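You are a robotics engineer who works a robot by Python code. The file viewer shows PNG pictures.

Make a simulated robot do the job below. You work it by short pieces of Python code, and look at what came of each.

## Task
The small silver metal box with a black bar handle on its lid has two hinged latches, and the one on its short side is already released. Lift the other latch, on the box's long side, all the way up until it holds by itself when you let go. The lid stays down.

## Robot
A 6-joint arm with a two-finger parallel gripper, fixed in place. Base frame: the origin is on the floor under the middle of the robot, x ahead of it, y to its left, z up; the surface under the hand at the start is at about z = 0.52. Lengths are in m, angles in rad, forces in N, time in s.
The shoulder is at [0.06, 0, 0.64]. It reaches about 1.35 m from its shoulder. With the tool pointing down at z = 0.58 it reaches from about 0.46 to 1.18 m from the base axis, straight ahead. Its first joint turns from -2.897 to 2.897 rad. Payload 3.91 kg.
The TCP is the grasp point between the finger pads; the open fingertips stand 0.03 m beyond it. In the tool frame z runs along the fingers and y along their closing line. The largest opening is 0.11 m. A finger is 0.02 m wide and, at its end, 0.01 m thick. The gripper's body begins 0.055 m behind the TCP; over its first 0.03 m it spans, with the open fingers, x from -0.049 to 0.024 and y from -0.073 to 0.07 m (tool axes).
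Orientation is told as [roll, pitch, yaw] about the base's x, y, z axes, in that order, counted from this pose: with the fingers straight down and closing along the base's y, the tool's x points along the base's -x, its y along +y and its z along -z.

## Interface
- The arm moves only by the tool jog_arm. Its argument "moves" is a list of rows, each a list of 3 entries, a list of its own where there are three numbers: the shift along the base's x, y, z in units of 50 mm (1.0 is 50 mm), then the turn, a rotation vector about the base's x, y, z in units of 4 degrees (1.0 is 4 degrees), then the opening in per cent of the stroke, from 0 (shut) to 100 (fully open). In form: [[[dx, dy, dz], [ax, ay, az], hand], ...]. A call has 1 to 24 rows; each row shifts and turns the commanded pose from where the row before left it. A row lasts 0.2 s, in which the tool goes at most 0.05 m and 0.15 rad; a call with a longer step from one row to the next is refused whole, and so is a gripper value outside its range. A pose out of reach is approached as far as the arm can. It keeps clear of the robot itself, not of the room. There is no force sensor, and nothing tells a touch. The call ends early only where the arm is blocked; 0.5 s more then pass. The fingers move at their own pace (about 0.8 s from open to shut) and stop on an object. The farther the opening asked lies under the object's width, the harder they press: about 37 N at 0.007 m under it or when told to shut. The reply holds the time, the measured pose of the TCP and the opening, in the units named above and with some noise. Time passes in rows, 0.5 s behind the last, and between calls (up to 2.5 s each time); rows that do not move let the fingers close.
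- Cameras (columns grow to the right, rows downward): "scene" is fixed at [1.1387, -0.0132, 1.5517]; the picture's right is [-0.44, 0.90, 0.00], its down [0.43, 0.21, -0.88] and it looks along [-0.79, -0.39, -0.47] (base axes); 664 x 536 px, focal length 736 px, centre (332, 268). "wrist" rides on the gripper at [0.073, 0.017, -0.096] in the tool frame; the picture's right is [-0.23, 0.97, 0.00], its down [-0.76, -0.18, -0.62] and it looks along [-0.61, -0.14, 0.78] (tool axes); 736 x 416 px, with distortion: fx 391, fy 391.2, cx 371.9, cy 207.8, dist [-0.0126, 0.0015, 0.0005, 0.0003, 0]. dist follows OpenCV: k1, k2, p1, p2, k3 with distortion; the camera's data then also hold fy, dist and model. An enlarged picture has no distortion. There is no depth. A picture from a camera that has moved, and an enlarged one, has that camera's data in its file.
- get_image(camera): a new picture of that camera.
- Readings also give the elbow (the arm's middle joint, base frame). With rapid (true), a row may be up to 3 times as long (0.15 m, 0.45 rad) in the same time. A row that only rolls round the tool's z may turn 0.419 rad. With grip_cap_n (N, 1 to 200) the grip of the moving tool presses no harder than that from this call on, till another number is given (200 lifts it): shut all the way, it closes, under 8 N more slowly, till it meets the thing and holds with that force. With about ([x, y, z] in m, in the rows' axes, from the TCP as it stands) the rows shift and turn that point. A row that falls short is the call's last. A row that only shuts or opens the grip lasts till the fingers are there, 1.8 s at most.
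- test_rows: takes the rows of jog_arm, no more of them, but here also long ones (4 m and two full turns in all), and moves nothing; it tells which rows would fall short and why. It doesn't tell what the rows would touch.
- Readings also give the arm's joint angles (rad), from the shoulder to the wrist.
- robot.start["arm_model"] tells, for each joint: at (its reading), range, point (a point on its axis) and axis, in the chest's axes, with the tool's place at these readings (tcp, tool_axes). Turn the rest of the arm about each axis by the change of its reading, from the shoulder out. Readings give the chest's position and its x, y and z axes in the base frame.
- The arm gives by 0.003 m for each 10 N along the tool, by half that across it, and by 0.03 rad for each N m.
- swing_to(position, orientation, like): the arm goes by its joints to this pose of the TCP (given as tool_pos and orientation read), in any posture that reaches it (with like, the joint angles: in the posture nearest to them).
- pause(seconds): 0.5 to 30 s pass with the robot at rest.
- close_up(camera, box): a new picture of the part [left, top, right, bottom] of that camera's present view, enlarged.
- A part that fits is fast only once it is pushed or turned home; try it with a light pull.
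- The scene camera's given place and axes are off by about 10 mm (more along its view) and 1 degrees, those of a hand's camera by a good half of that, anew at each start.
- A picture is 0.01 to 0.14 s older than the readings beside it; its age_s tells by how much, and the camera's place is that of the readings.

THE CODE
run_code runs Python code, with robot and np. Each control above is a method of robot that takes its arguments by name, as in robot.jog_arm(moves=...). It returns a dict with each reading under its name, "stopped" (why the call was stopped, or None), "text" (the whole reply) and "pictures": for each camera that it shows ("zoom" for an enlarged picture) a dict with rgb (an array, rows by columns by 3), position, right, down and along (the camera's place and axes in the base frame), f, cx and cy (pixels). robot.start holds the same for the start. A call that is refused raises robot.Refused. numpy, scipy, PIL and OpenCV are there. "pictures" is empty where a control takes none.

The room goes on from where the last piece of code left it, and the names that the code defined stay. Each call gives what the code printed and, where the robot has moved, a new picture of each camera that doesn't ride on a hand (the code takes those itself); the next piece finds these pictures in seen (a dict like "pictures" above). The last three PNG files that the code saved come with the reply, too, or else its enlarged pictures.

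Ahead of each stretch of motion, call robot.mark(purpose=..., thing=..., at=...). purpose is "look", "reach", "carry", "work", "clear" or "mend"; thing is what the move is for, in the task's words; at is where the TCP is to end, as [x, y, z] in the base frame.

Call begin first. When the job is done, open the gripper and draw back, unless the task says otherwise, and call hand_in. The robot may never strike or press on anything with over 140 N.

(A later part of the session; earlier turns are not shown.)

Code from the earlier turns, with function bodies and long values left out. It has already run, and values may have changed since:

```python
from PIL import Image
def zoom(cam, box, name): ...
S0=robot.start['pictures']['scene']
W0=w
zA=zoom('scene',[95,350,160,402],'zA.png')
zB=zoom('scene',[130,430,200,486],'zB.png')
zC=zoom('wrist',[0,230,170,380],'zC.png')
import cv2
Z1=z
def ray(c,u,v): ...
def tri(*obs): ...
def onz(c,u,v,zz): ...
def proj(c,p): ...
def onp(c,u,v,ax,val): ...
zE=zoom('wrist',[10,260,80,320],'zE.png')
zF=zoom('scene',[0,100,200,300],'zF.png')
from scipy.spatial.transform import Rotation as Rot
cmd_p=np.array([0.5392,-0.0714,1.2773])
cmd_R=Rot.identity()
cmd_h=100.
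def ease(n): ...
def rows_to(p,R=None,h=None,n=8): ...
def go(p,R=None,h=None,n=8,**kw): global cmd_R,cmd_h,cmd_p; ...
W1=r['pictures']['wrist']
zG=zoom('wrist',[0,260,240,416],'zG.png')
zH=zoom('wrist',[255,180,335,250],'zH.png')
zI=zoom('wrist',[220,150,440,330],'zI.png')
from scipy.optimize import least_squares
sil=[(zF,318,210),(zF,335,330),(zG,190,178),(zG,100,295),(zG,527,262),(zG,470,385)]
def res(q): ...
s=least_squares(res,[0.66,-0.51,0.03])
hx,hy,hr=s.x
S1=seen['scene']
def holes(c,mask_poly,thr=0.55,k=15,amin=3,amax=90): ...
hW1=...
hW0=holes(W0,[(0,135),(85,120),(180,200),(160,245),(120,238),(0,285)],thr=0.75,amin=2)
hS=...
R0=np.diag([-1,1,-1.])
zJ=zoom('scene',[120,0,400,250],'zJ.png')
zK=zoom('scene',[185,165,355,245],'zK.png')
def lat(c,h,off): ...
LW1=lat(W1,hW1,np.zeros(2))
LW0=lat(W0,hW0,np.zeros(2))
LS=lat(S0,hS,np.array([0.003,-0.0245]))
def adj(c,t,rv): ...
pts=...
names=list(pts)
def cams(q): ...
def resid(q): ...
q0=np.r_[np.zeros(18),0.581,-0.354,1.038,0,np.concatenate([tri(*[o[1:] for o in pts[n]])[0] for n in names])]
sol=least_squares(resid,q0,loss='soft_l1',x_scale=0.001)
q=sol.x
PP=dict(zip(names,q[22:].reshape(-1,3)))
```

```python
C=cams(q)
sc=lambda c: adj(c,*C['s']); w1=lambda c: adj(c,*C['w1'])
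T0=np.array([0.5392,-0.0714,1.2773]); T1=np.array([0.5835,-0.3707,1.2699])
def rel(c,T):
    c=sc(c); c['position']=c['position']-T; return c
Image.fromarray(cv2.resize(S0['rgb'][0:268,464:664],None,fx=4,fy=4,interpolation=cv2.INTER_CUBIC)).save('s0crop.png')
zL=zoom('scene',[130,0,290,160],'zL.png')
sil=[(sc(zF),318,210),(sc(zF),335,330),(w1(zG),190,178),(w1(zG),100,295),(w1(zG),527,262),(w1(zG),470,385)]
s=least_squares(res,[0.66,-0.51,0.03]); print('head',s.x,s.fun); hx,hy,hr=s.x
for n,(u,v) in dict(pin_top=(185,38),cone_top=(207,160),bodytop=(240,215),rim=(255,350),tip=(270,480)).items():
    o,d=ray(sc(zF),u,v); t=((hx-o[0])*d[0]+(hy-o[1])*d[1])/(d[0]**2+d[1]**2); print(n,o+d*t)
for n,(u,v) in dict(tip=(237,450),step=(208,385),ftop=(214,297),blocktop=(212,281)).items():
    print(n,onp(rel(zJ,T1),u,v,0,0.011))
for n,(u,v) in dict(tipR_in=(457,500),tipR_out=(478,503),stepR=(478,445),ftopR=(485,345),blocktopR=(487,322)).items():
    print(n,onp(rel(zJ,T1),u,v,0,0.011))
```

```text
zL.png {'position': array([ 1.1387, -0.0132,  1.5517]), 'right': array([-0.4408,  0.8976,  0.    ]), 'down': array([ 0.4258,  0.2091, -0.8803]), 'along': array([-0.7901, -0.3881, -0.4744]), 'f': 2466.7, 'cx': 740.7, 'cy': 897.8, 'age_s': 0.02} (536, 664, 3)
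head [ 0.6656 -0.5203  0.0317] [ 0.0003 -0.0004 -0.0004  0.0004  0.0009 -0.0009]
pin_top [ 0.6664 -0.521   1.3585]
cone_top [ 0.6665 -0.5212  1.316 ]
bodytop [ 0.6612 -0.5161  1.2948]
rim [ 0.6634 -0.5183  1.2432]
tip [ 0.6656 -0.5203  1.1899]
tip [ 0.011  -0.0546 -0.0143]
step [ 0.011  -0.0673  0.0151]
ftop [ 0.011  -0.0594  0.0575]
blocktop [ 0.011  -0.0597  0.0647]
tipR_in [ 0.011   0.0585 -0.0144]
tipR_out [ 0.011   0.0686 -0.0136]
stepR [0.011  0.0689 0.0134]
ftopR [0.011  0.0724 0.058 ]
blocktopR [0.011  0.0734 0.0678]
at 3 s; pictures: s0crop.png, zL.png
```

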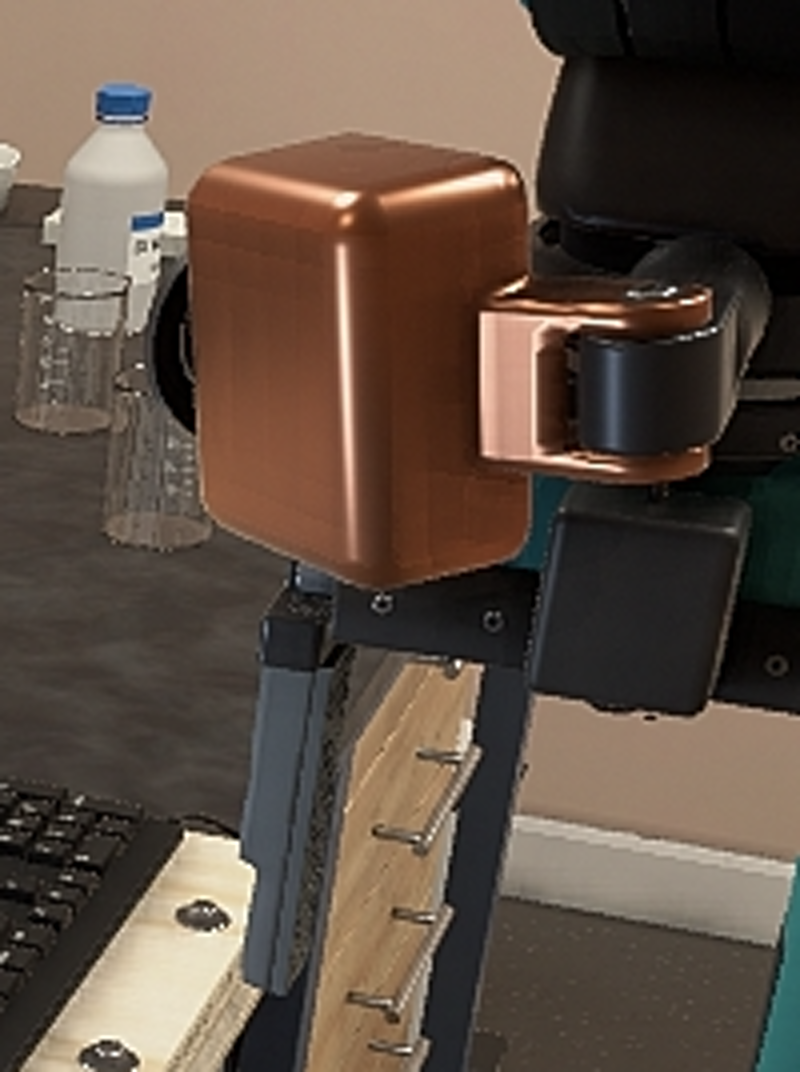

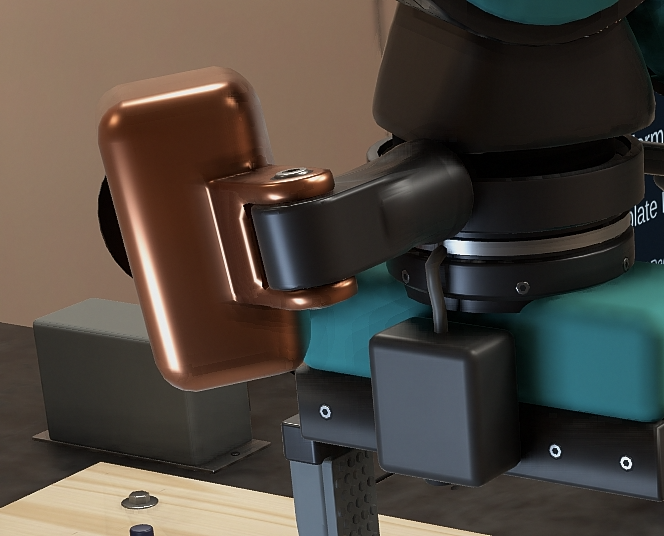

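```python
def resid2(q):
    out=list(resid(q)); P=dict(zip(names,q[22:].reshape(-1,3)))
    out+=list((P['fL_px']-(T1+[0.0095,-0.055,-0.0293]))/0.0007)+list((P['fL_mx']-(T1+[-0.0095,-0.055,-0.0293]))/0.0007)
    return np.array(out)
q0=q.copy()
for i in (2,8,20): q0[i]-=0.014
q0[24::3]-=0.014
sol=least_squares(resid2,q0,loss='soft_l1',x_scale=0.001); q=sol.x; C=cams(q)
print('rms',np.sqrt(np.mean(sol.fun**2))); print('scene',q[:6]);print('wrist',q[6:18]);print('grid',q[18:22])
PP=dict(zip(names,q[22:].reshape(-1,3)))
for n in names: print(n,PP[n])
sil=[(sc(zF),318,210),(sc(zF),335,330),(w1(zG),190,178),(w1(zG),100,295),(w1(zG),527,262),(w1(zG),470,385)]
s=least_squares(res,[0.66,-0.51,0.03]); print('head',s.x,s.fun); hx,hy,hr=s.x
for n,(u,v) in dict(pin_top=(185,38),cone_top=(207,160),bodytop=(240,215),rim=(255,350),tip=(270,480)).items():
    o,d=ray(sc(zF),u,v); t=((hx-o[0])*d[0]+(hy-o[1])*d[1])/(d[0]**2+d[1]**2); print(n,o+d*t)
print('--- hand, base axes rel. TCP')
for n,(a,b) in dict(screw=((655,290),(291,173)),topfront=((347,200),(112,115)),botfront=((370,580),(180,385)),topright=((515,178),(235,90)),botright=((522,555),(303,362)),smallbox=((535,690),(380,468)),bodyscrew=((381,603),(325,411))).items():
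    print(n,tri((rel(S0,T0),464+a[0]/4,a[1]/4),(rel(zL,T1),*b)))
print('released latch')
for n,(a,b) in dict(armend_far=((565,265),(584,184)),hooktop_far=((522,175),(583,207)),hooktop_near=((436,263),(583,229)),blk_far=((222,198),(480,178)),blk_near=((122,300),(485,208))).items():
    print(n,tri((sc(zB),*a),(w1(zI),*b)))
zM=zoom('wrist',[365,205,440,260],'zM.png')
```

```text
rms 0.7934612876423611
scene [-0.0162 -0.0149 -0.0075  0.0041 -0.0199  0.0145]
wrist [ 0.0005  0.0004 -0.015   0.0099  0.0037  0.      0.0002 -0.0009  0.0001
  0.0003 -0.0008 -0.0006]
grid [ 0.5807 -0.3494  1.019  -0.0018]
B [ 0.7055 -0.4033  1.1024]
hookR [ 0.7086 -0.4594  1.109 ]
hookL [ 0.7087 -0.4722  1.109 ]
armR [ 0.6972 -0.4585  1.1095]
armL [ 0.6969 -0.472   1.1092]
hR [ 0.7328 -0.4405  1.119 ]
hL [ 0.7235 -0.5064  1.1178]
scr1 [ 0.7583 -0.4261  1.1281]
scr2 [ 0.7582 -0.4908  1.1283]
scr3 [ 0.7881 -0.4909  1.1281]
scr4 [ 0.7885 -0.426   1.1281]
C [ 0.8114 -0.4038  1.1041]
fL_px [ 0.5928 -0.4257  1.2404]
fL_mx [ 0.5742 -0.4256  1.2409]
head [ 0.6643 -0.5216  0.0317] [ 0.0003 -0.0004 -0.0004  0.0004  0.0009 -0.0009]
pin_top [ 0.6651 -0.5223  1.3445]
cone_top [ 0.6652 -0.5224  1.3019]
bodytop [ 0.6599 -0.5174  1.2808]
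rim [ 0.6621 -0.5195  1.2292]
tip [ 0.6644 -0.5216  1.1759]
--- hand, base axes rel. TCP
screw (array([ 0.0855, -0.0019,  0.145 ]), [0.0003, 0.0003])
topfront (array([ 0.0856, -0.0512,  0.1536]), [0.0007, 0.0007])
botfront (array([ 0.0889, -0.038 ,  0.0923]), [0.0004, 0.0004])
topright (array([ 0.0694, -0.028 ,  0.1572]), [0.0004, 0.0004])
botright (array([ 0.0684, -0.0167,  0.0944]), [0.0004, 0.0004])
smallbox (array([ 0.0456, -0.013 ,  0.0614]), [0.0001, 0.0001])
bodyscrew (array([ 0.022 , -0.0463,  0.0647]), [0.0002, 0.0002])
released latch
armend_far (array([ 0.7516, -0.3594,  1.0821]), [0.0006, 0.0006])
hooktop_far (array([ 0.7531, -0.3614,  1.0935]), [0.0007, 0.0007])
hooktop_near (array([ 0.7652, -0.3627,  1.0928]), [0.0002, 0.0002])
blk_far (array([ 0.7496, -0.4016,  1.0703]), [0.0015, 0.0015])
blk_near (array([ 0.7652, -0.4021,  1.0709]), [0.0005, 0.0005])
zM.png {'position': array([ 0.51  , -0.3551,  1.3653]), 'right': array([0.2269, 0.974 , 0.0007]), 'down': array([ 0.7627, -0.1781,  0.6218]), 'along': array([ 0.6058, -0.1406, -0.7832]), 'f': 2958.8, 'cx': 136.5, 'cy': 21.1, 'age_s': 0.038} (416, 736, 3)
at 3 s; pictures: zM.png
```

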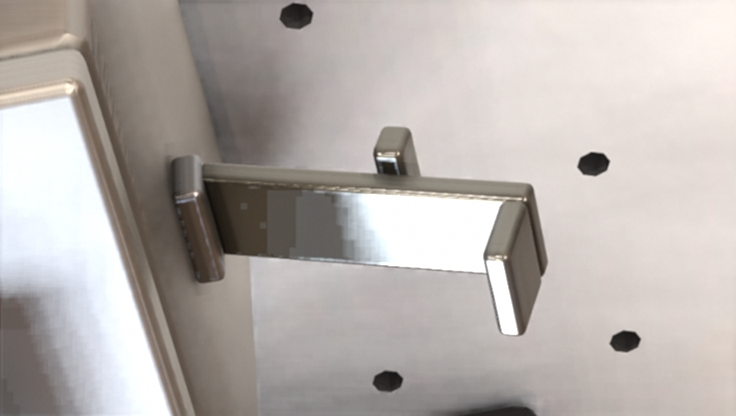

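```python
for n,(u,v) in dict(a=(0,222),b=(150,198),c=(0,300),d=(195,243)).items(): print('N9 arm top',n,onz(sc(zF),u,v,1.283))
print('knob',onz(sc(zF),340,375,1.218),onz(sc(zF),345,350,1.218),onz(w1(zG),277,97,1.218))
def boxpts(x,y,z,st=0.006):
    g=[np.linspace(a,b,max(2,int((b-a)/st)+1)) for a,b in (x,y,z)]
    return np.array(np.meshgrid(*g)).reshape(3,-1).T
def hand(op):
    h=op/2
    return {'tipP':boxpts((-.01,.01),(h,h+.01),(0,.03),.002),'tipM':boxpts((-.01,.01),(-h-.01,-h),(0,.03),.002),
     'fingP':boxpts((-.011,.011),(h,h+.017),(-.055,0.002),.003),'fingM':boxpts((-.011,.011),(-h-.017,-h),(-.055,0.002),.003),
     'body':boxpts((-.025,.025),(-.073,.073),(-.11,-.055)),'small':boxpts((-.05,0),(-.02,.02),(-.105,-.055)),
     'copper':boxpts((-.1,-.06),(-.068,.015),(-.165,-.085)),'flange':boxpts((-.05,.05),(-.05,.05),(-.26,-.11),.01),
     'cam':boxpts((.045,.1),(-.012,.045),(-.13,-.068))}
def dbox(P,x,y,z):
    lo=np.array([x[0],y[0],z[0]]);hi=np.array([x[1],y[1],z[1]]);d=np.maximum(lo-P,P-hi)
    return np.where(d.max(1)>0,np.linalg.norm(np.maximum(d,0),axis=1),d.max(1))
def dcyl(P,cx,cy,r,z0,z1):
    a=np.hypot(P[:,0]-cx,P[:,1]-cy)-r;b=np.maximum(z0-P[:,2],P[:,2]-z1)
    return np.where((a>0)|(b>0),np.hypot(np.maximum(a,0),np.maximum(b,0)),np.maximum(a,b))
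obst={'head':lambda P:np.minimum.reduce([dcyl(P,hx,hy,0.033,1.205,1.30),dcyl(P,hx,hy,0.044,1.208,1.23),dcyl(P,hx,hy,0.016,1.175,1.21),dcyl(P,hx,hy,0.006,1.3,1.346)]),
 'n9arm':lambda P:dbox(P,(0.66,0.9),(-0.62,-0.495),(1.215,1.285)),
 'box':lambda P:dbox(P,(0.705,0.812),(-0.528,-0.403),(1.019,1.1035)),
 'handle':lambda P:dbox(P,(0.7225,0.734),(-0.508,-0.432),(1.1,1.119)),
 'desic':lambda P:dbox(P,(0.754,0.792),(-0.495,-0.422),(1.1,1.129)),
 'latch2':lambda P:dbox(P,(0.748,0.768),(-0.403,-0.357),(1.06,1.094)),
 'hotplate':lambda P:np.minimum(dbox(P,(0.39,0.56),(-0.62,-0.31),(1.0,1.075)),dbox(P,(0.41,0.56),(-0.58,-0.40),(1.0,1.16))),
 'table':lambda P:dbox(P,(0.3,1.2),(-0.9,-0.29),(0.9,1.019))}
def clear(poses):
    best={}
    for i,(p,R,op) in enumerate(poses):
        M=R.as_matrix()@R0
        for hn,H in hand(op).items():
            P=p+H@M.T
            for on,f in obst.items():
                d=f(P).min()
                if on not in best or d<best[on][0]: best[on]=(round(float(d),4),hn,i)
    return best
def rows_from(poses):
    p,R=cmd_p,cmd_R; rows=[]
    for pp,RR,op in poses:
        rows.append([list(map(float,(pp-p)/0.05)),list(map(float,np.degrees((RR*R.inv()).as_rotvec())/4)),float(op/0.11*100)]); p,R=pp,RR
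    return rows
def run(poses,**kw):
    global cmd_p,cmd_R,cmd_h
    r=robot.jog_arm(moves=rows_from(poses),**kw)
    cmd_p,cmd_R,cmd_h=np.array(poses[-1][0]),poses[-1][1],poses[-1][2]/0.11*100
    print(r['text']); return r
RG=Rot.from_euler('x',-45,degrees=True)*Rot.from_euler('z',-90,degrees=True)
back=np.array([0,1,1])/np.sqrt(2)
G=np.array([0.6962,-0.4514,1.133]); PRE=G+0.035*back
n=18; s=ease(n)[1:]
b0,b3=cmd_p.copy(),PRE; b1=b0+[0.04,0.0,-0.01]; b2=b3+0.05*back
poses=[((1-t)**3*b0+3*(1-t)**2*t*b1+3*(1-t)*t*t*b2+t**3*b3,Rot.from_rotvec(RG.as_rotvec()*t),0.11+(0.03-0.11)*min(1,t*1.15)) for t in s]
print(clear(poses)); print('at G',clear([(G,RG,0.03)])); print('end',clear([(G+[-0.046,0,-0.022],RG,0.03)]))
print(max(np.linalg.norm(r_[1])*np.radians(4) for r_ in rows_from(poses)))
print(robot.test_rows(moves=rows_from(poses+[(G,RG,0.03),(G+[-0.046,0,-0.022],RG,0.03)]))['text'])
```

```text
N9 arm top a [ 0.7048 -0.5825  1.283 ]
N9 arm top b [ 0.6661 -0.5525  1.283 ]
N9 arm top c [ 0.7496 -0.5321  1.283 ]
N9 arm top d [ 0.6887 -0.5096  1.283 ]
knob [ 0.6475 -0.4951  1.218 ] [ 0.6309 -0.507   1.218 ] [ 0.6355 -0.5275  1.218 ]
{'head': (0.0434, 'copper', 11), 'n9arm': (0.0557, 'copper', 13), 'box': (0.026, 'tipP', 17), 'handle': (0.0105, 'tipP', 17), 'desic': (0.0324, 'fingP', 17), 'latch2': (0.0569, 'tipP', 14), 'hotplate': (0.072, 'body', 15), 'table': (0.1105, 'tipM', 17)}
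at G {'head': (0.0266, 'copper', 0), 'n9arm': (0.033, 'copper', 0), 'box': (0.0012, 'tipP', 0), 'handle': (0.0013, 'tipP', 0), 'desic': (0.0258, 'fingP', 0), 'latch2': (0.0296, 'cam', 0), 'hotplate': (0.0632, 'body', 0), 'table': (0.0857, 'tipP', 0)}
end {'head': (0.0195, 'copper', 0), 'n9arm': (0.033, 'copper', 0), 'box': (0.0228, 'fingP', 0), 'handle': (0.0357, 'body', 0), 'desic': (0.0376, 'body', 0), 'latch2': (0.0456, 'body', 0), 'hotplate': (0.0172, 'body', 0), 'table': (0.0637, 'tipP', 0)}
0.14255854157233663
every row is in reach
at 3 s; pictures: scene
```

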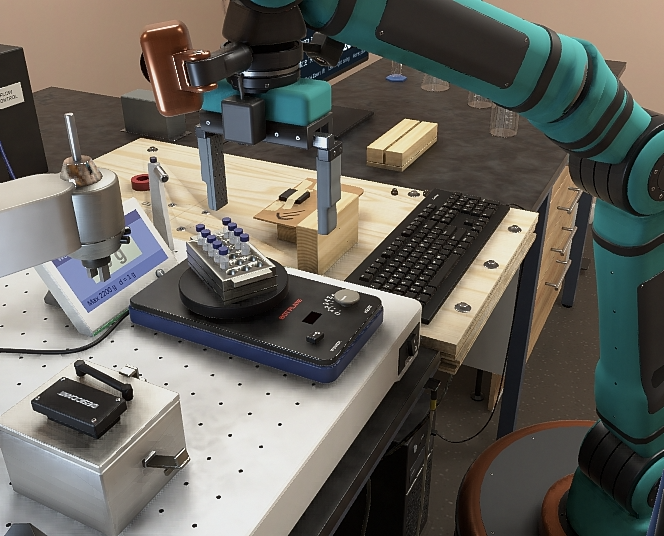

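```python
robot.mark(purpose='reach',thing="latch on the box's long side",at=[float(x) for x in G])
r=run(poses); r2=r
r=robot.get_image(camera='wrist'); W2=r['pictures']['wrist']; print({k:v for k,v in W2.items() if k!='rgb'})
Image.fromarray(cv2.resize(W2['rgb'],None,fx=2,fy=2,interpolation=cv2.INTER_CUBIC)).save('w2.png')
zN=zoom('scene',[70,300,200,405],'zN.png')
```

```text
time_s: 7.3
tool_pos: [0.6933, -0.4267, 1.1581]
orientation: [-0.003, -0.782, -1.565]
opening: 0.0302
joint angles: [0.419, 0.173, 0.0, 1.316, -0.723, 1.339, 1.206]
elbow: [0.1961, -0.0568, 1.2155]
joints allow a turn about the tool's z of: [1.745, -4.189]
chest position: [0.0612, -0.0007, 0.6398]
chest axes: [[1.0, 0.0, -0.0036], [0.0, 1.0, 0.0013], [0.0036, -0.0013, 1.0]]
{'position': array([ 0.71  , -0.3073,  1.1739]), 'right': array([ 0.9743, -0.1609,  0.1574]), 'down': array([-0.1749, -0.102 ,  0.9793]), 'along': array([-0.1415, -0.9816, -0.1276]), 'f': 391.0, 'cx': 371.9, 'cy': 207.8, 'fy': 391.2, 'dist': array([-0.0126,  0.0015,  0.0005,  0.0003,  0.    ]), 'model': 'radial', 'age_s': 0.02}
zN.png {'position': array([ 1.1387, -0.0132,  1.5517]), 'right': array([-0.4408,  0.8976,  0.    ]), 'down': array([ 0.4258,  0.2091, -0.8803]), 'along': array([-0.7901, -0.3881, -0.4744]), 'f': 3758.8, 'cx': 1337.6, 'cy': -163.4, 'age_s': 0.035} (536, 664, 3)
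at 7 s; pictures: scene, w2.png, zN.png
```

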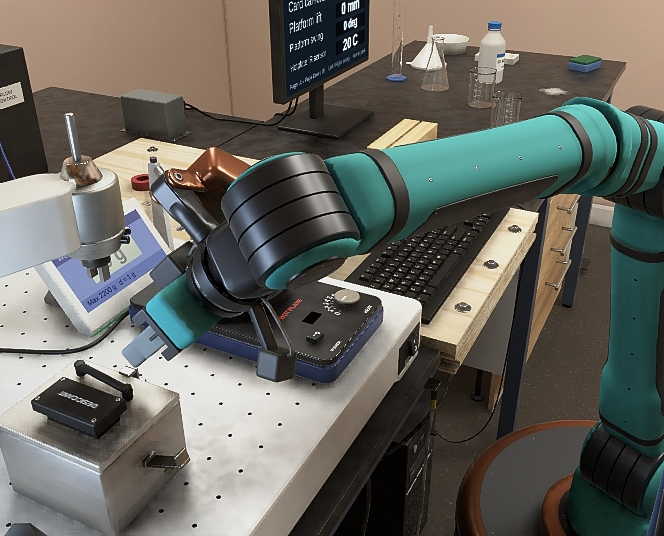

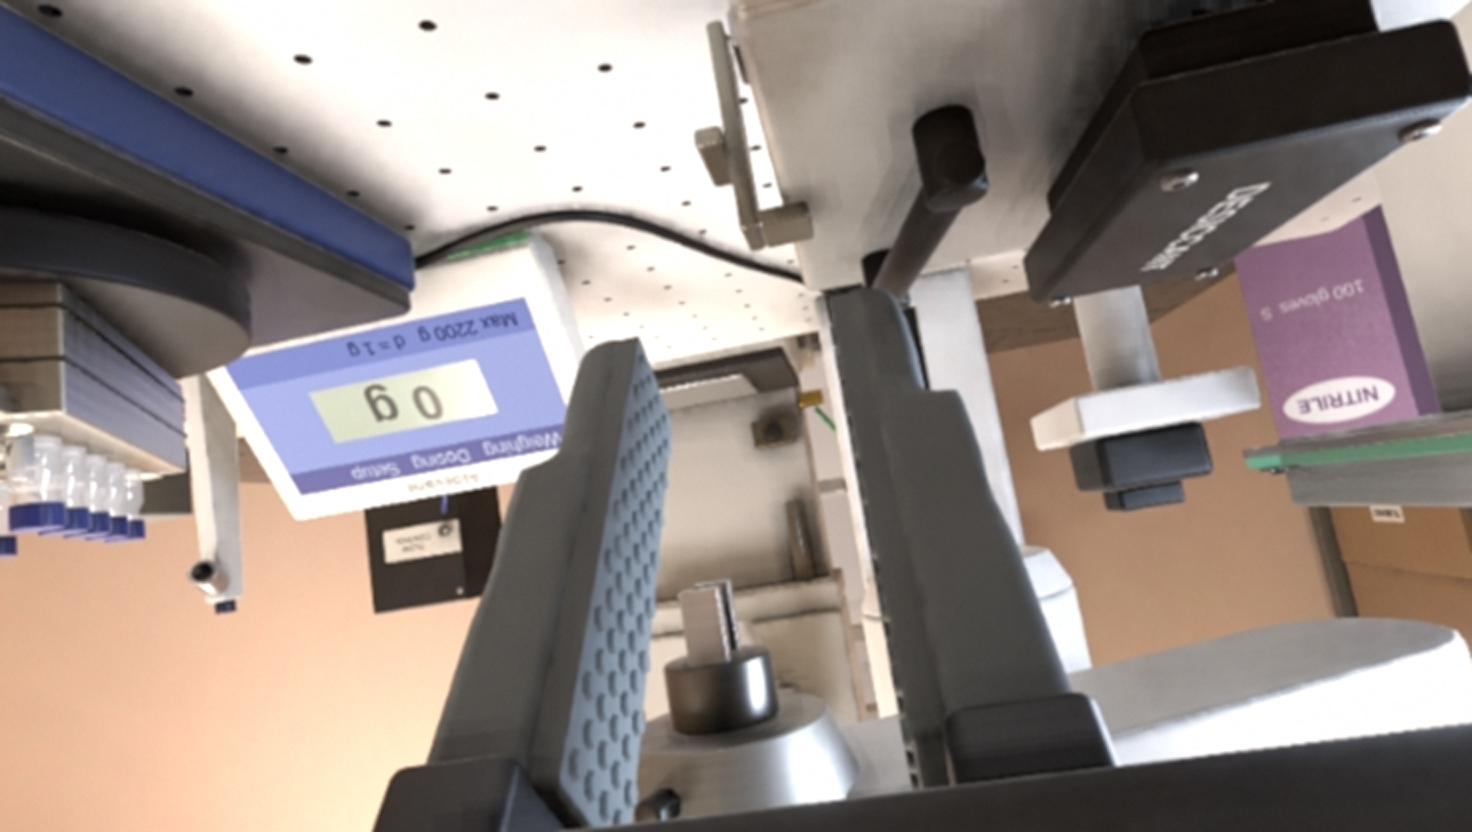

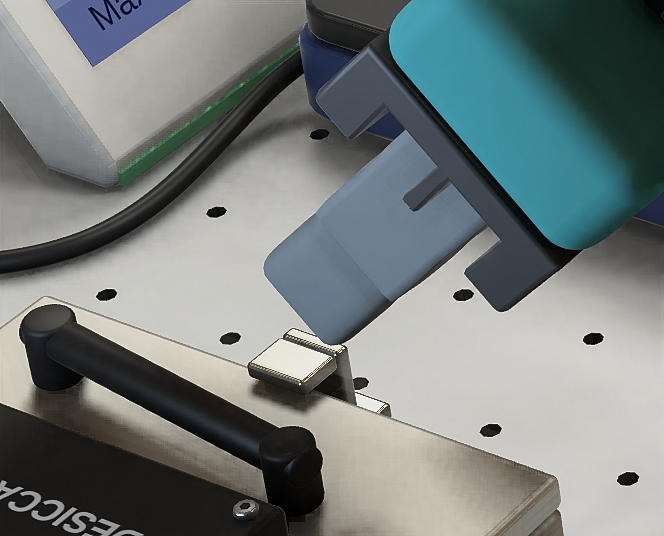

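```python
zO=zoom('wrist',[330,0,510,170],'zO.png')
zP=zoom('wrist',[340,80,480,170],'zP.png')
zQ=zoom('scene',[112,335,172,385],'zQ.png')
rr=robot.get_image(camera='wrist'); print(rr['text'], rr.keys(), rr['pictures']['wrist']['position'])
```

```text
zO.png {'position': array([ 0.71  , -0.3073,  1.1739]), 'right': array([ 0.9743, -0.1609,  0.1574]), 'down': array([-0.1749, -0.102 ,  0.9793]), 'along': array([-0.1415, -0.9816, -0.1276]), 'f': 951.0, 'cx': 250.4, 'cy': 507.8, 'age_s': 0.02} (416, 736, 3)
zP.png {'position': array([ 0.71  , -0.3073,  1.1739]), 'right': array([ 0.9743, -0.1609,  0.1574]), 'down': array([-0.1749, -0.102 ,  0.9793]), 'along': array([-0.1415, -0.9816, -0.1276]), 'f': 1801.2, 'cx': 191.8, 'cy': 590.1, 'age_s': 0.02} (416, 736, 3)
zQ.png {'position': array([ 1.1387, -0.0132,  1.5517]), 'right': array([-0.4408,  0.8976,  0.    ]), 'down': array([ 0.4258,  0.2091, -0.8803]), 'along': array([-0.7901, -0.3881, -0.4744]), 'f': 7893.4, 'cx': 2368.8, 'cy': -718.2, 'age_s': 0.035} (536, 664, 3)
taken dict_keys(['stopped', 'text', 'taken', 'pictures']) [ 0.71   -0.3073  1.1739]
at 7 s; pictures: zO.png, zP.png, zQ.png
```

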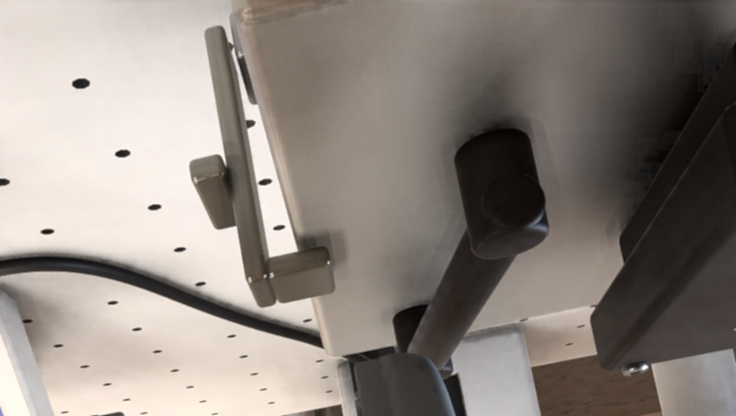

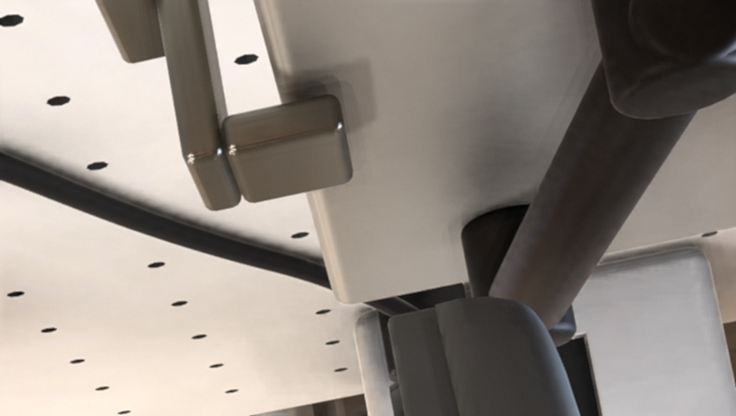

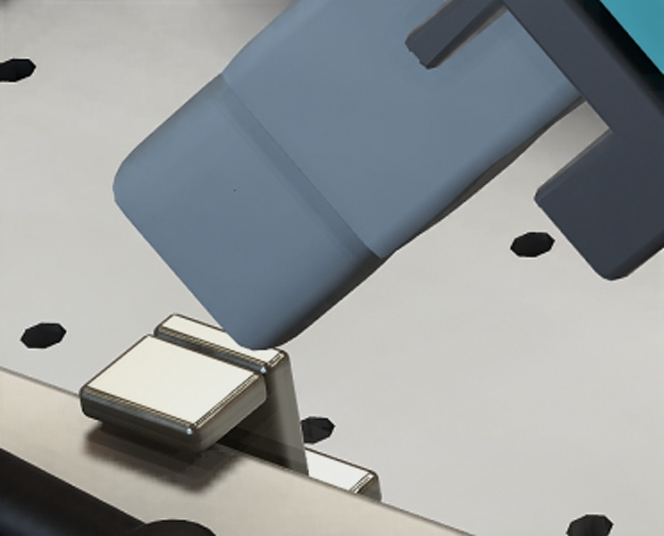

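```python
T2=np.array([0.6933,-0.4267,1.1581])
def wc(c): return adj(c,RG.apply(q[6:9]),RG.apply(q[9:12]))
print('cam',wc(zP)['position'])
for n in ('hookR','hookL','armR','armL'): print(n,PP[n],proj(wc(zP),PP[n]))
print('B',proj(wc(zO),PP['B']))
M2=(Rot.from_euler('xyz',[-0.003,-0.782,-1.565])).as_matrix()@R0; print(M2)
for sx in (1,-1):
    for yy in (0.0151,0.025,-0.0151):
        p=T2+M2@np.array([sx*0.0095,yy,0.0293]); print(sx,yy,p,proj(wc(zP),p),proj(wc(W2),p)*2,proj(sc(zQ),p))
print('hookR',tri((wc(zP),342,126),(sc(zQ),196,432)),tri((wc(zP),342,126),(w1(zH),393,326)))
print('hookL',tri((wc(zP),352,178),(sc(zQ),82,391)),tri((wc(zP),352,178),(w1(zH),308,343)))
print('armR',tri((wc(zP),188,160),(sc(zQ),287,352)),tri((wc(zP),188,160),(w1(zH),368,264)))
```

```text
cam [ 0.7104 -0.3183  1.1636]
hookR [ 0.7086 -0.4594  1.109 ] [329.0191 121.2659]
hookL [ 0.7087 -0.4722  1.109 ] [341.912  174.1304]
armR [ 0.6972 -0.4585  1.1095] [191.154 153.654]
armL [ 0.6969 -0.472   1.1092] [211.4878 203.0211]
B [233.8125  -6.589 ]
[[-0.0041  1.      0.0011]
 [ 0.7095  0.0037 -0.7047]
 [-0.7047 -0.0021 -0.7095]]
1 0.0151 [ 0.7084 -0.4406  1.1306] [358.5624 317.4637] [816.1725 297.2435] [332.1952 287.4095]
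1 0.025 [ 0.7183 -0.4405  1.1306] [501.0595 287.9502] [877.9746 284.4787] [257.4958 349.605 ]
1 -0.0151 [ 0.6782 -0.4407  1.1306] [-57.5916 403.6558] [635.5932 334.6701] [550.1099 105.9713]
-1 0.0151 [ 0.7085 -0.454   1.144 ] [402.0845 532.3742] [835.0861 390.5346] [189.1087 121.7607]
-1 0.025 [ 0.7184 -0.454   1.144 ] [532.9119 507.5307] [891.8439 379.7633] [112.6511 182.2019]
-1 -0.0151 [ 0.6783 -0.4541  1.144 ] [ 18.622  605.1919] [668.6286 422.1581] [412.1343 -54.5452]
hookR (array([ 0.7097, -0.4585,  1.1097]), [0.0002, 0.0002]) (array([ 0.7092, -0.4596,  1.1091]), [0.0006, 0.0006])
hookL (array([ 0.7096, -0.4717,  1.1096]), [0.0001, 0.0001]) (array([ 0.7092, -0.4721,  1.1092]), [0.0005, 0.0005])
armR (array([ 0.6969, -0.4589,  1.1097]), [0.0001, 0.0001]) (array([ 0.6967, -0.4586,  1.1097]), [0.0002, 0.0002])
at 7 s; pictures: none, as the robot has not moved
```

```python
Y=lambda c,u,v,y: onp(wc(c),u,v,1,y)
print('post L edge',Y(zO,455,165,-0.4385),'post R',Y(zO,548,220,-0.4385),'cap centre',tri((wc(zO),513,200),(sc(zN),306,462)))
print('bar edge near',onz(wc(zP),603,62,1.1135),'far',onz(wc(zP),492,290,1.1135), 'right edge',onz(wc(zP),693,118,1.1135))
print('lid edge',[onp(wc(zP),u,v,0,0.7055) for u,v in ((268,20),(312,200),(335,295))])
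for n,(u,v) in dict(hook_in_top=(343,124),hook_in_bot=(337,94),arm_out_top=(184,160),arm_in_top=(224,152)).items(): print(n,Y(zP,u,v,-0.4587))
for n,(u,v) in dict(arm_out_bot=(204,30),arm_in_bot=(222,25),blk=(238,52)).items(): print(n,Y(zO,u,v,-0.4587))
for n,(u,v) in dict(tab_out_bot=(190,160),tab_out_top=(192,182),tab_in=(222,154)).items(): print(n,Y(zO,u,v,-0.4565))
print('finger',Y(zP,390,316,-0.4406),Y(zP,437,306,-0.4406),Y(zP,500,297,-0.4406),Y(zP,562,350,-0.4406+0.003))
```

```text
post L edge [ 0.7278 -0.4385  1.1083] post R [ 0.7376 -0.4385  1.1182] cap centre (array([ 0.7334, -0.4364,  1.1158]), [0.0003, 0.0003])
bar edge near [ 0.729  -0.4478  1.1135] far [ 0.7214 -0.5036  1.1135] right edge [ 0.7374 -0.464   1.1135]
lid edge [array([ 0.7055, -0.4512,  1.1031]), array([ 0.7055, -0.4794,  1.1083]), array([ 0.7055, -0.4983,  1.1122])]
hook_in_top [ 0.7097 -0.4587  1.1097]
hook_in_bot [ 0.7096 -0.4587  1.1071]
arm_out_top [ 0.6965 -0.4587  1.1098]
arm_in_top [ 0.6998 -0.4587  1.1099]
arm_out_bot [ 0.6966 -0.4587  1.0673]
arm_in_bot [ 0.6996 -0.4587  1.0673]
blk [ 0.7014 -0.4587  1.0725]
tab_out_bot [ 0.6912 -0.4565  1.0895]
tab_out_top [ 0.691  -0.4565  1.0932]
tab_in [ 0.6963 -0.4565  1.0898]
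finger [ 0.7105 -0.4406  1.1309] [ 0.7138 -0.4406  1.1309] [ 0.7181 -0.4406  1.1311] [ 0.7212 -0.4376  1.1363]
at 7 s; pictures: none, as the robot has not moved
```

```python
print('A corner',Y(zP,340,302,-0.5275), 'far edge', Y(zP,460,285,-0.528))
d=np.array([0.0025,-0.0249,-0.0254])
s=ease(6)[1:]
poses=[(cmd_p+np.array([d[0]*min(1,t*2.5),d[1]*t,d[2]*t]),RG,0.03) for t in s]
robot.mark(purpose='reach',thing="latch on the box's long side",at=[float(x) for x in T2+d])
r=run(poses); r3=r
zR=zoom('wrist',[330,40,510,190],'zR.png')
zS=zoom('scene',[95,335,175,400],'zS.png')
```

```text
A corner [ 0.7051 -0.5275  1.1048] far edge [ 0.7193 -0.528   1.1055]
time_s: 9.0
tool_pos: [0.6972, -0.4513, 1.1347]
orientation: [-0.006, -0.78, -1.565]
opening: 0.0302
joint angles: [0.45, 0.19, 0.0, 1.339, -0.721, 1.288, 1.21]
elbow: [0.2033, -0.07, 1.2129]
joints allow a turn about the tool's z of: [1.745, -4.189]
chest position: [0.0612, -0.0008, 0.6398]
chest axes: [[1.0, 0.0, -0.0036], [0.0, 1.0, 0.0014], [0.0036, -0.0014, 1.0]]
zR.png {'position': array([ 0.7131, -0.3329,  1.1493]), 'right': array([ 0.9749, -0.1581,  0.1568]), 'down': array([-0.1743, -0.1038,  0.9792]), 'along': array([-0.1386, -0.9819, -0.1287]), 'f': 1079.8, 'cx': 234.5, 'cy': 465.1, 'age_s': 0.033} (416, 736, 3)
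zS.png {'position': array([ 1.1387, -0.0132,  1.5517]), 'right': array([-0.4408,  0.8976,  0.    ]), 'down': array([ 0.4258,  0.2091, -0.8803]), 'along': array([-0.7901, -0.3881, -0.4744]), 'f': 6071.8, 'cx': 1956.5, 'cy': -552.5, 'age_s': 0.015} (536, 664, 3)
at 9 s; pictures: scene, zR.png, zS.png
```

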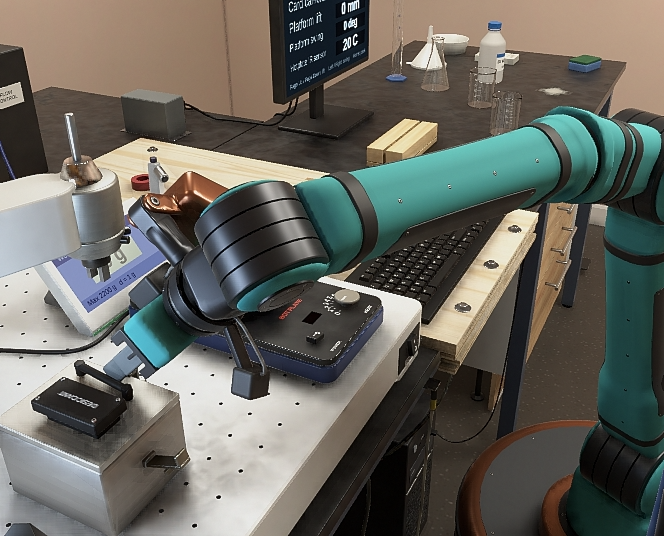

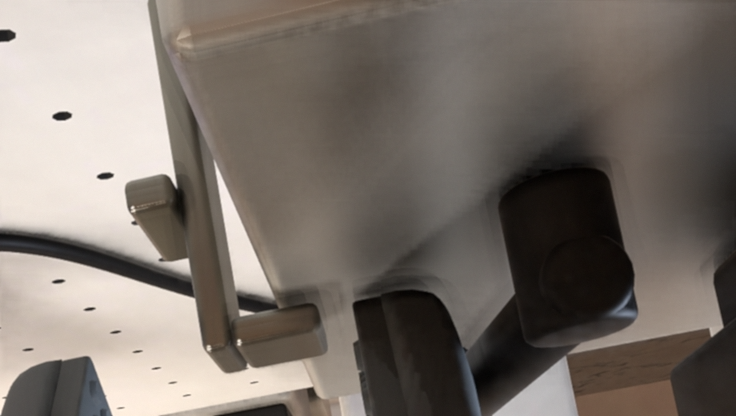

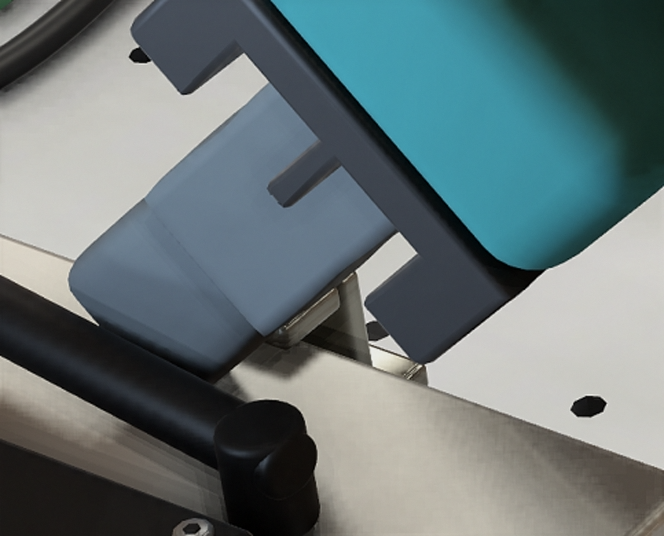

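```python
print('finger',Y(zR,353,302,-0.4655),Y(zR,381,294,-0.4655),Y(zR,425,290,-0.4655))
print('hook in top/bot',Y(zR,322,326,-0.4587),Y(zR,316,305,-0.4587),'far top',Y(zR,326,352,-0.472))
print('lid corner B',Y(zR,182,42,-0.4035), 'top', Y(zR,190,58,-0.4035))
print('A',Y(zR,318,398,-0.5275))
```

```text
finger [ 0.7139 -0.4655  1.1065] [ 0.7172 -0.4655  1.1062] [ 0.7221 -0.4655  1.1068]
hook in top/bot [ 0.7102 -0.4587  1.1102] [ 0.7099 -0.4587  1.1078] far top [ 0.7097 -0.472   1.1101]
lid corner B [ 0.7066 -0.4035  1.1055] top [ 0.7069 -0.4035  1.1066]
A [ 0.7053 -0.5275  1.1053]
at 9 s; pictures: none, as the robot has not moved
```

```python
H=np.array([0.7005,1.0695]); c0=np.array([0.0094,0.0378])
def cpt(th):
    th=np.radians(th); return H+[c0[0]*np.cos(th)-c0[1]*np.sin(th),c0[0]*np.sin(th)+c0[1]*np.cos(th)]
F0=np.array([0.7130,1.1063]); P0=cmd_p.copy()
def fpt(th):
    c=cpt(th); ov=np.interp(th,[22,30,40,50,90],[0.0018,0.003,0.0042,0.0047,0.0047])
    return np.array([c[0],F0[1] if th<22 else min(F0[1],c[1]-ov)])
def pose_th(th):
    f=fpt(th)-F0; return (P0+[f[0],0,f[1]],RG,0.03)
ths=-4.5+(69+4.5)*ease(14)[1:]
poses=[pose_th(t) for t in ths]
print(np.array([fpt(t) for t in ths])); print(clear(poses[5:]))
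robot.mark(purpose='work',thing="latch on the box's long side",at=[float(x) for x in np.array(r3['tool_pos'])+poses[-1][0]-P0])
r=run(poses); r4=r
r=robot.get_image(camera='wrist'); W4=r['pictures']['wrist']
Image.fromarray(cv2.resize(W4['rgb'],None,fx=2,fy=2,interpolation=cv2.INTER_CUBIC)).save('w4.png')
zT=zoom('wrist',[350,50,560,200],'zT.png')
zU=zoom('scene',[90,330,210,430],'zU.png')
```

```text
[[0.7121 1.1063]
 [0.7102 1.1063]
 [0.7071 1.1063]
 [0.7031 1.1063]
 [0.6985 1.1063]
 [0.6934 1.1056]
 [0.6883 1.1032]
 [0.6834 1.1003]
 [0.6789 1.0974]
 [0.6752 1.0944]
 [0.6723 1.0917]
 [0.6702 1.0893]
 [0.669  1.0877]
 [0.6686 1.0871]]
{'head': (0.0208, 'copper', 8), 'n9arm': (0.0328, 'copper', 0), 'box': (0.0009, 'tipP', 0), 'handle': (0.0119, 'fingP', 0), 'desic': (0.0344, 'body', 3), 'latch2': (0.0366, 'cam', 0), 'hotplate': (0.0213, 'body', 8), 'table': (0.0659, 'tipM', 8)}
time_s: 11.9
tool_pos: [0.6502, -0.4463, 1.1319]
orientation: [0.049, -0.813, -1.608]
opening: 0.0303
joint angles: [0.471, 0.108, 0.0, 1.459, -0.747, 1.216, 1.255]
elbow: [0.1576, -0.0531, 1.2246]
joints allow a turn about the tool's z of: [1.745, -4.189]
chest position: [0.06, 0.0006, 0.6404]
chest axes: [[1.0, -0.0001, -0.0008], [0.0001, 1.0, -0.0004], [0.0008, 0.0004, 1.0]]
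zT.png {'position': array([ 0.6672, -0.3288,  1.1414]), 'right': array([ 0.9678, -0.157 ,  0.1968]), 'down': array([-0.2103, -0.0752,  0.9748]), 'along': array([-0.1383, -0.9848, -0.1058]), 'f': 1078.6, 'cx': 137.6, 'cy': 437.3, 'age_s': 0.043} (416, 736, 3)
zU.png {'position': array([ 1.1387, -0.0132,  1.5517]), 'right': array([-0.4408,  0.8976,  0.    ]), 'down': array([ 0.4258,  0.2091, -0.8803]), 'along': array([-0.7901, -0.3881, -0.4744]), 'f': 3946.7, 'cx': 1307.5, 'cy': -332.3, 'age_s': 0.024} (536, 664, 3)
at 13 s; pictures: scene, w4.png, zT.png, zU.png
```

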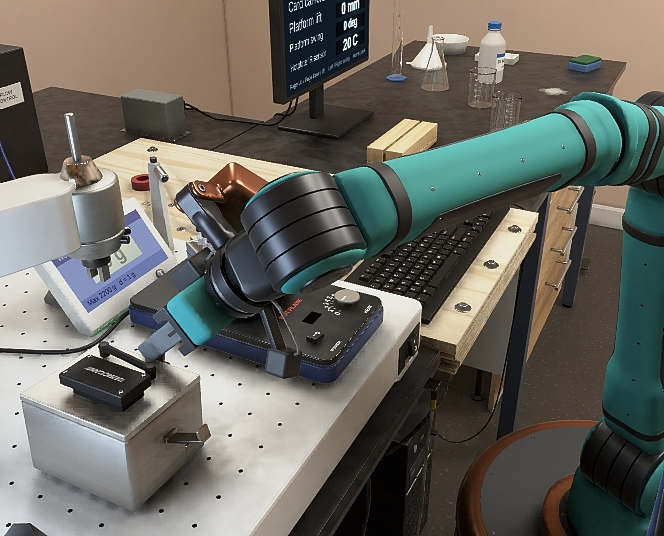

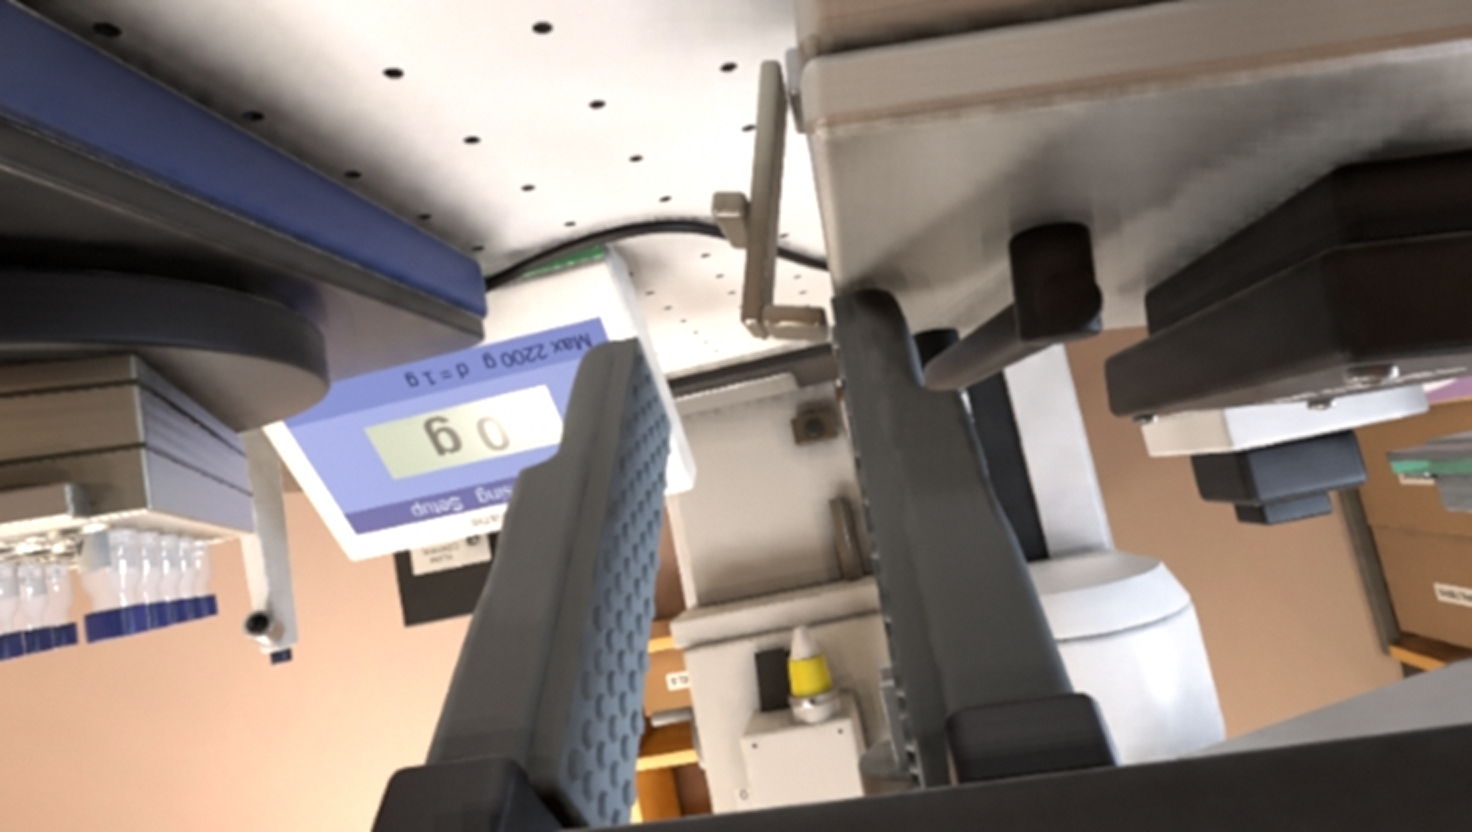

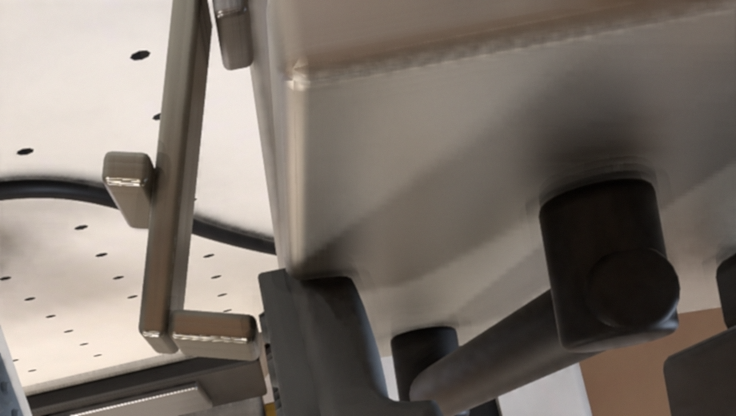

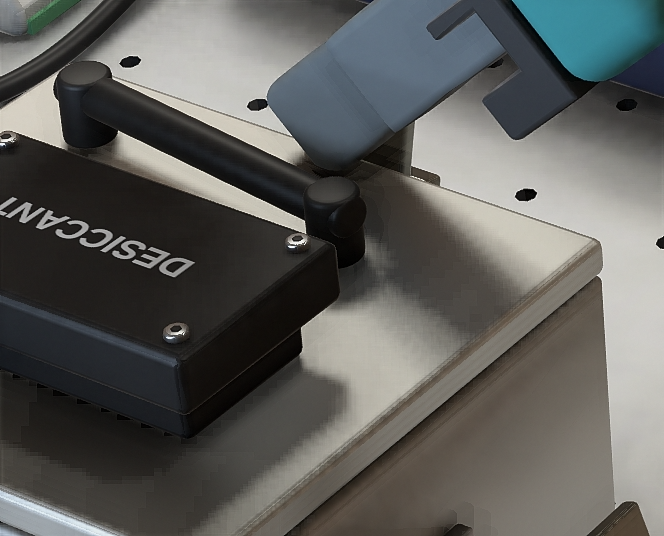

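```python
print(r4['stopped'], cmd_p)
zV=zoom('scene',[0,330,230,536],'zV.png')
zW=zoom('wrist',[360,130,450,185],'zW.png')
zX=zoom('wrist',[340,10,460,190],'zX.png')
```

```text
None [ 0.6543 -0.4516  1.1132]
zV.png {'position': array([ 1.1387, -0.0132,  1.5517]), 'right': array([-0.4408,  0.8976,  0.    ]), 'down': array([ 0.4258,  0.2091, -0.8803]), 'along': array([-0.7901, -0.3881, -0.4744]), 'f': 1915.9, 'cx': 863.8, 'cy': -161.3, 'age_s': 0.024} (536, 664, 3)
zW.png {'position': array([ 0.6672, -0.3288,  1.1414]), 'right': array([ 0.9678, -0.157 ,  0.1968]), 'down': array([-0.2103, -0.0752,  0.9748]), 'along': array([-0.1383, -0.9848, -0.1058]), 'f': 2954.3, 'cx': 117.5, 'cy': 588.1, 'age_s': 0.043} (416, 736, 3)
zX.png {'position': array([ 0.6672, -0.3288,  1.1414]), 'right': array([ 0.9678, -0.157 ,  0.1968]), 'down': array([-0.2103, -0.0752,  0.9748]), 'along': array([-0.1383, -0.9848, -0.1058]), 'f': 899.8, 'cx': 303.0, 'cy': 456.9, 'age_s': 0.043} (416, 736, 3)
at 13 s; pictures: zV.png, zW.png, zX.png
```

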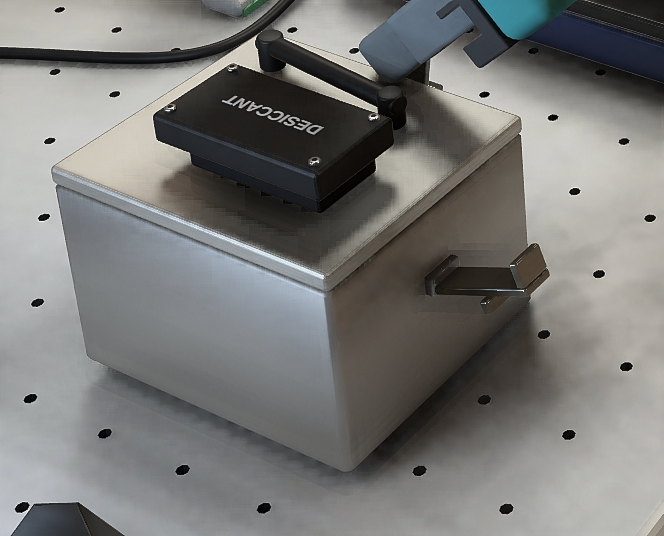

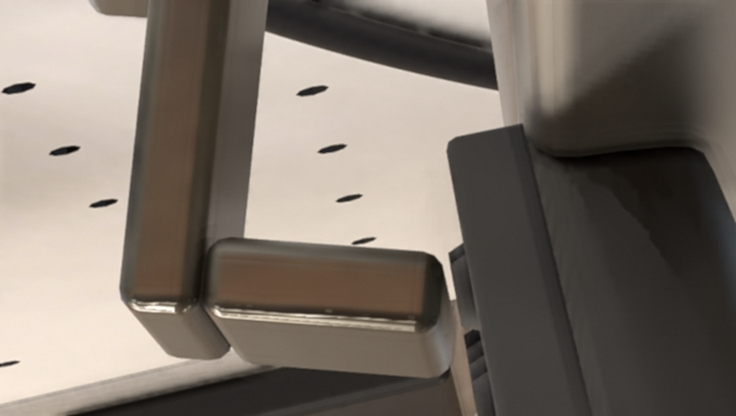

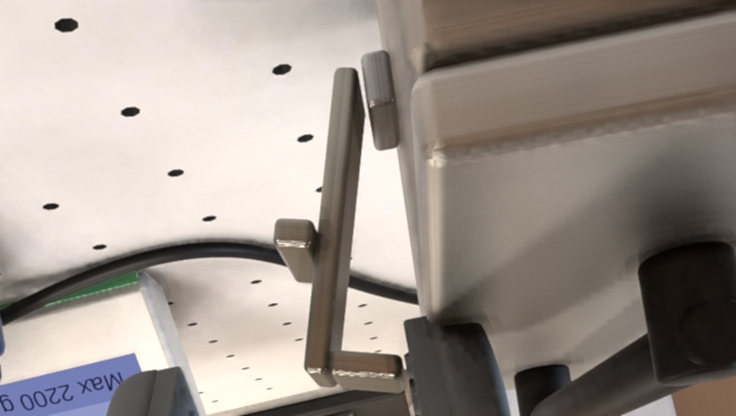

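```python
ZT=1.019
M={'B':np.array([0.7060,-0.4037,1.1045]),'C':np.array([0.8115,-0.4037,1.1045]),'A':np.array([0.7060,-0.5275,1.1045]),'D':np.array([0.8115,-0.5275,1.1045])}
for k in ('scr1','scr2','scr3','scr4'): M[k]=PP[k]
print({k:np.round(proj(sc(Z1),v)) for k,v in M.items()})
CB=np.array([0.7585,-0.4655,ZT])
def boxfit(c,obs,planar=False):
    def f(x):
        if planar: x=np.array([x[0],x[1],0,0,0,x[2]])
        R=Rot.from_rotvec(x[3:]); return np.concatenate([proj(sc(c),CB+x[:3]+R.apply(M[k]-CB))-uv for k,uv in obs.items()])
    s=least_squares(f,np.zeros(3 if planar else 6),x_scale=0.001); return s.x,np.round(s.fun,1)
x,f=boxfit(zV,dict(B=(520,118),C=(329,277),D=(53,169),scr1=(374,117),scr2=(233,68),scr3=(171,107),scr4=(314,160)))
print(x[:3],np.degrees(x[3:]),f)
x0,f=boxfit(Z1,dict(B=(466,168),C=(262,358),A=(205,74),scr1=(307,180),scr2=(164,126),scr3=(99,176),scr4=(244,234)))
print(x0[:3],np.degrees(x0[3:]),f)
for n,(u,v) in dict(arm_bot_out=(335,70),arm_top_out=(305,372),hook_tip_top=(402,380),lidcorner=(437,157)).items(): print(n,Y(zX,u,v,-0.4587 if n!='lidcorner' else -0.4037))
```

```text
{'B': array([464., 166.]), 'C': array([259., 356.]), 'A': array([204.,  73.]), 'D': array([-18., 238.]), 'scr1': array([307., 180.]), 'scr2': array([164., 126.]), 'scr3': array([ 99., 176.]), 'scr4': array([244., 234.])}
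[-0.0243  0.0026  0.005 ] [ 0.1764 -4.459   0.2171] [ 0.1 -0.4 -1.4 -0.9 -0.5 -0.2  0.3 -0.3 -0.1 -0.4  0.3  1.2  1.3  1. ]
[0.0025 0.0025 0.0021] [-0.0065 -0.3359  0.0543] [-0.  -1.2 -2.1 -0.6 -0.5  0.1  1.5  0.7  0.4  0.4 -0.3 -0.   1.1  0.6]
arm_bot_out [ 0.6672 -0.4587  1.0663]
arm_top_out [ 0.6545 -0.4587  1.1066]
hook_tip_top [ 0.6669 -0.4587  1.1107]
lidcorner [ 0.6732 -0.4037  1.1048]
at 13 s; pictures: none, as the robot has not moved
```

```python
s=ease(6)[1:]
poses=[(cmd_p+np.array([0,0,0.0195])*t,RG,0.03) for t in s]
robot.mark(purpose='mend',thing="small silver metal box",at=[0.653,-0.451,1.134])
r=run(poses); r5=r
zY=zoom('scene',[0,330,230,536],'zY.png')
zZ=zoom('wrist',[340,10,460,190],'zZ.png')
zW2=zoom('wrist',[360,130,450,185],'zW2.png')
```

```text
time_s: 14.3
tool_pos: [0.6525, -0.4507, 1.133]
orientation: [-0.002, -0.783, -1.571]
opening: 0.03
joint angles: [0.478, 0.119, 0.0, 1.429, -0.721, 1.253, 1.204]
elbow: [0.1628, -0.0543, 1.2243]
joints allow a turn about the tool's z of: [1.745, -4.189]
chest position: [0.0628, 0.0005, 0.6385]
chest axes: [[1.0, -0.0002, -0.0033], [0.0003, 1.0, 0.0013], [0.0033, -0.0013, 1.0]]
zY.png {'position': array([ 1.1387, -0.0132,  1.5517]), 'right': array([-0.4408,  0.8976,  0.    ]), 'down': array([ 0.4258,  0.2091, -0.8803]), 'along': array([-0.7901, -0.3881, -0.4744]), 'f': 1915.9, 'cx': 863.8, 'cy': -161.3, 'age_s': 0.037} (536, 664, 3)
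zZ.png {'position': array([ 0.6676, -0.3319,  1.149 ]), 'right': array([ 0.9742, -0.1602,  0.1591]), 'down': array([-0.1762, -0.0988,  0.9794]), 'along': array([-0.1411, -0.9821, -0.1244]), 'f': 899.8, 'cx': 303.0, 'cy': 456.9, 'age_s': 0.022} (416, 736, 3)
zW2.png {'position': array([ 0.6676, -0.3319,  1.149 ]), 'right': array([ 0.9742, -0.1602,  0.1591]), 'down': array([-0.1762, -0.0988,  0.9794]), 'along': array([-0.1411, -0.9821, -0.1244]), 'f': 2954.3, 'cx': 117.5, 'cy': 588.1, 'age_s': 0.022} (416, 736, 3)
at 14 s; pictures: scene, zY.png, zZ.png, zW2.png
```

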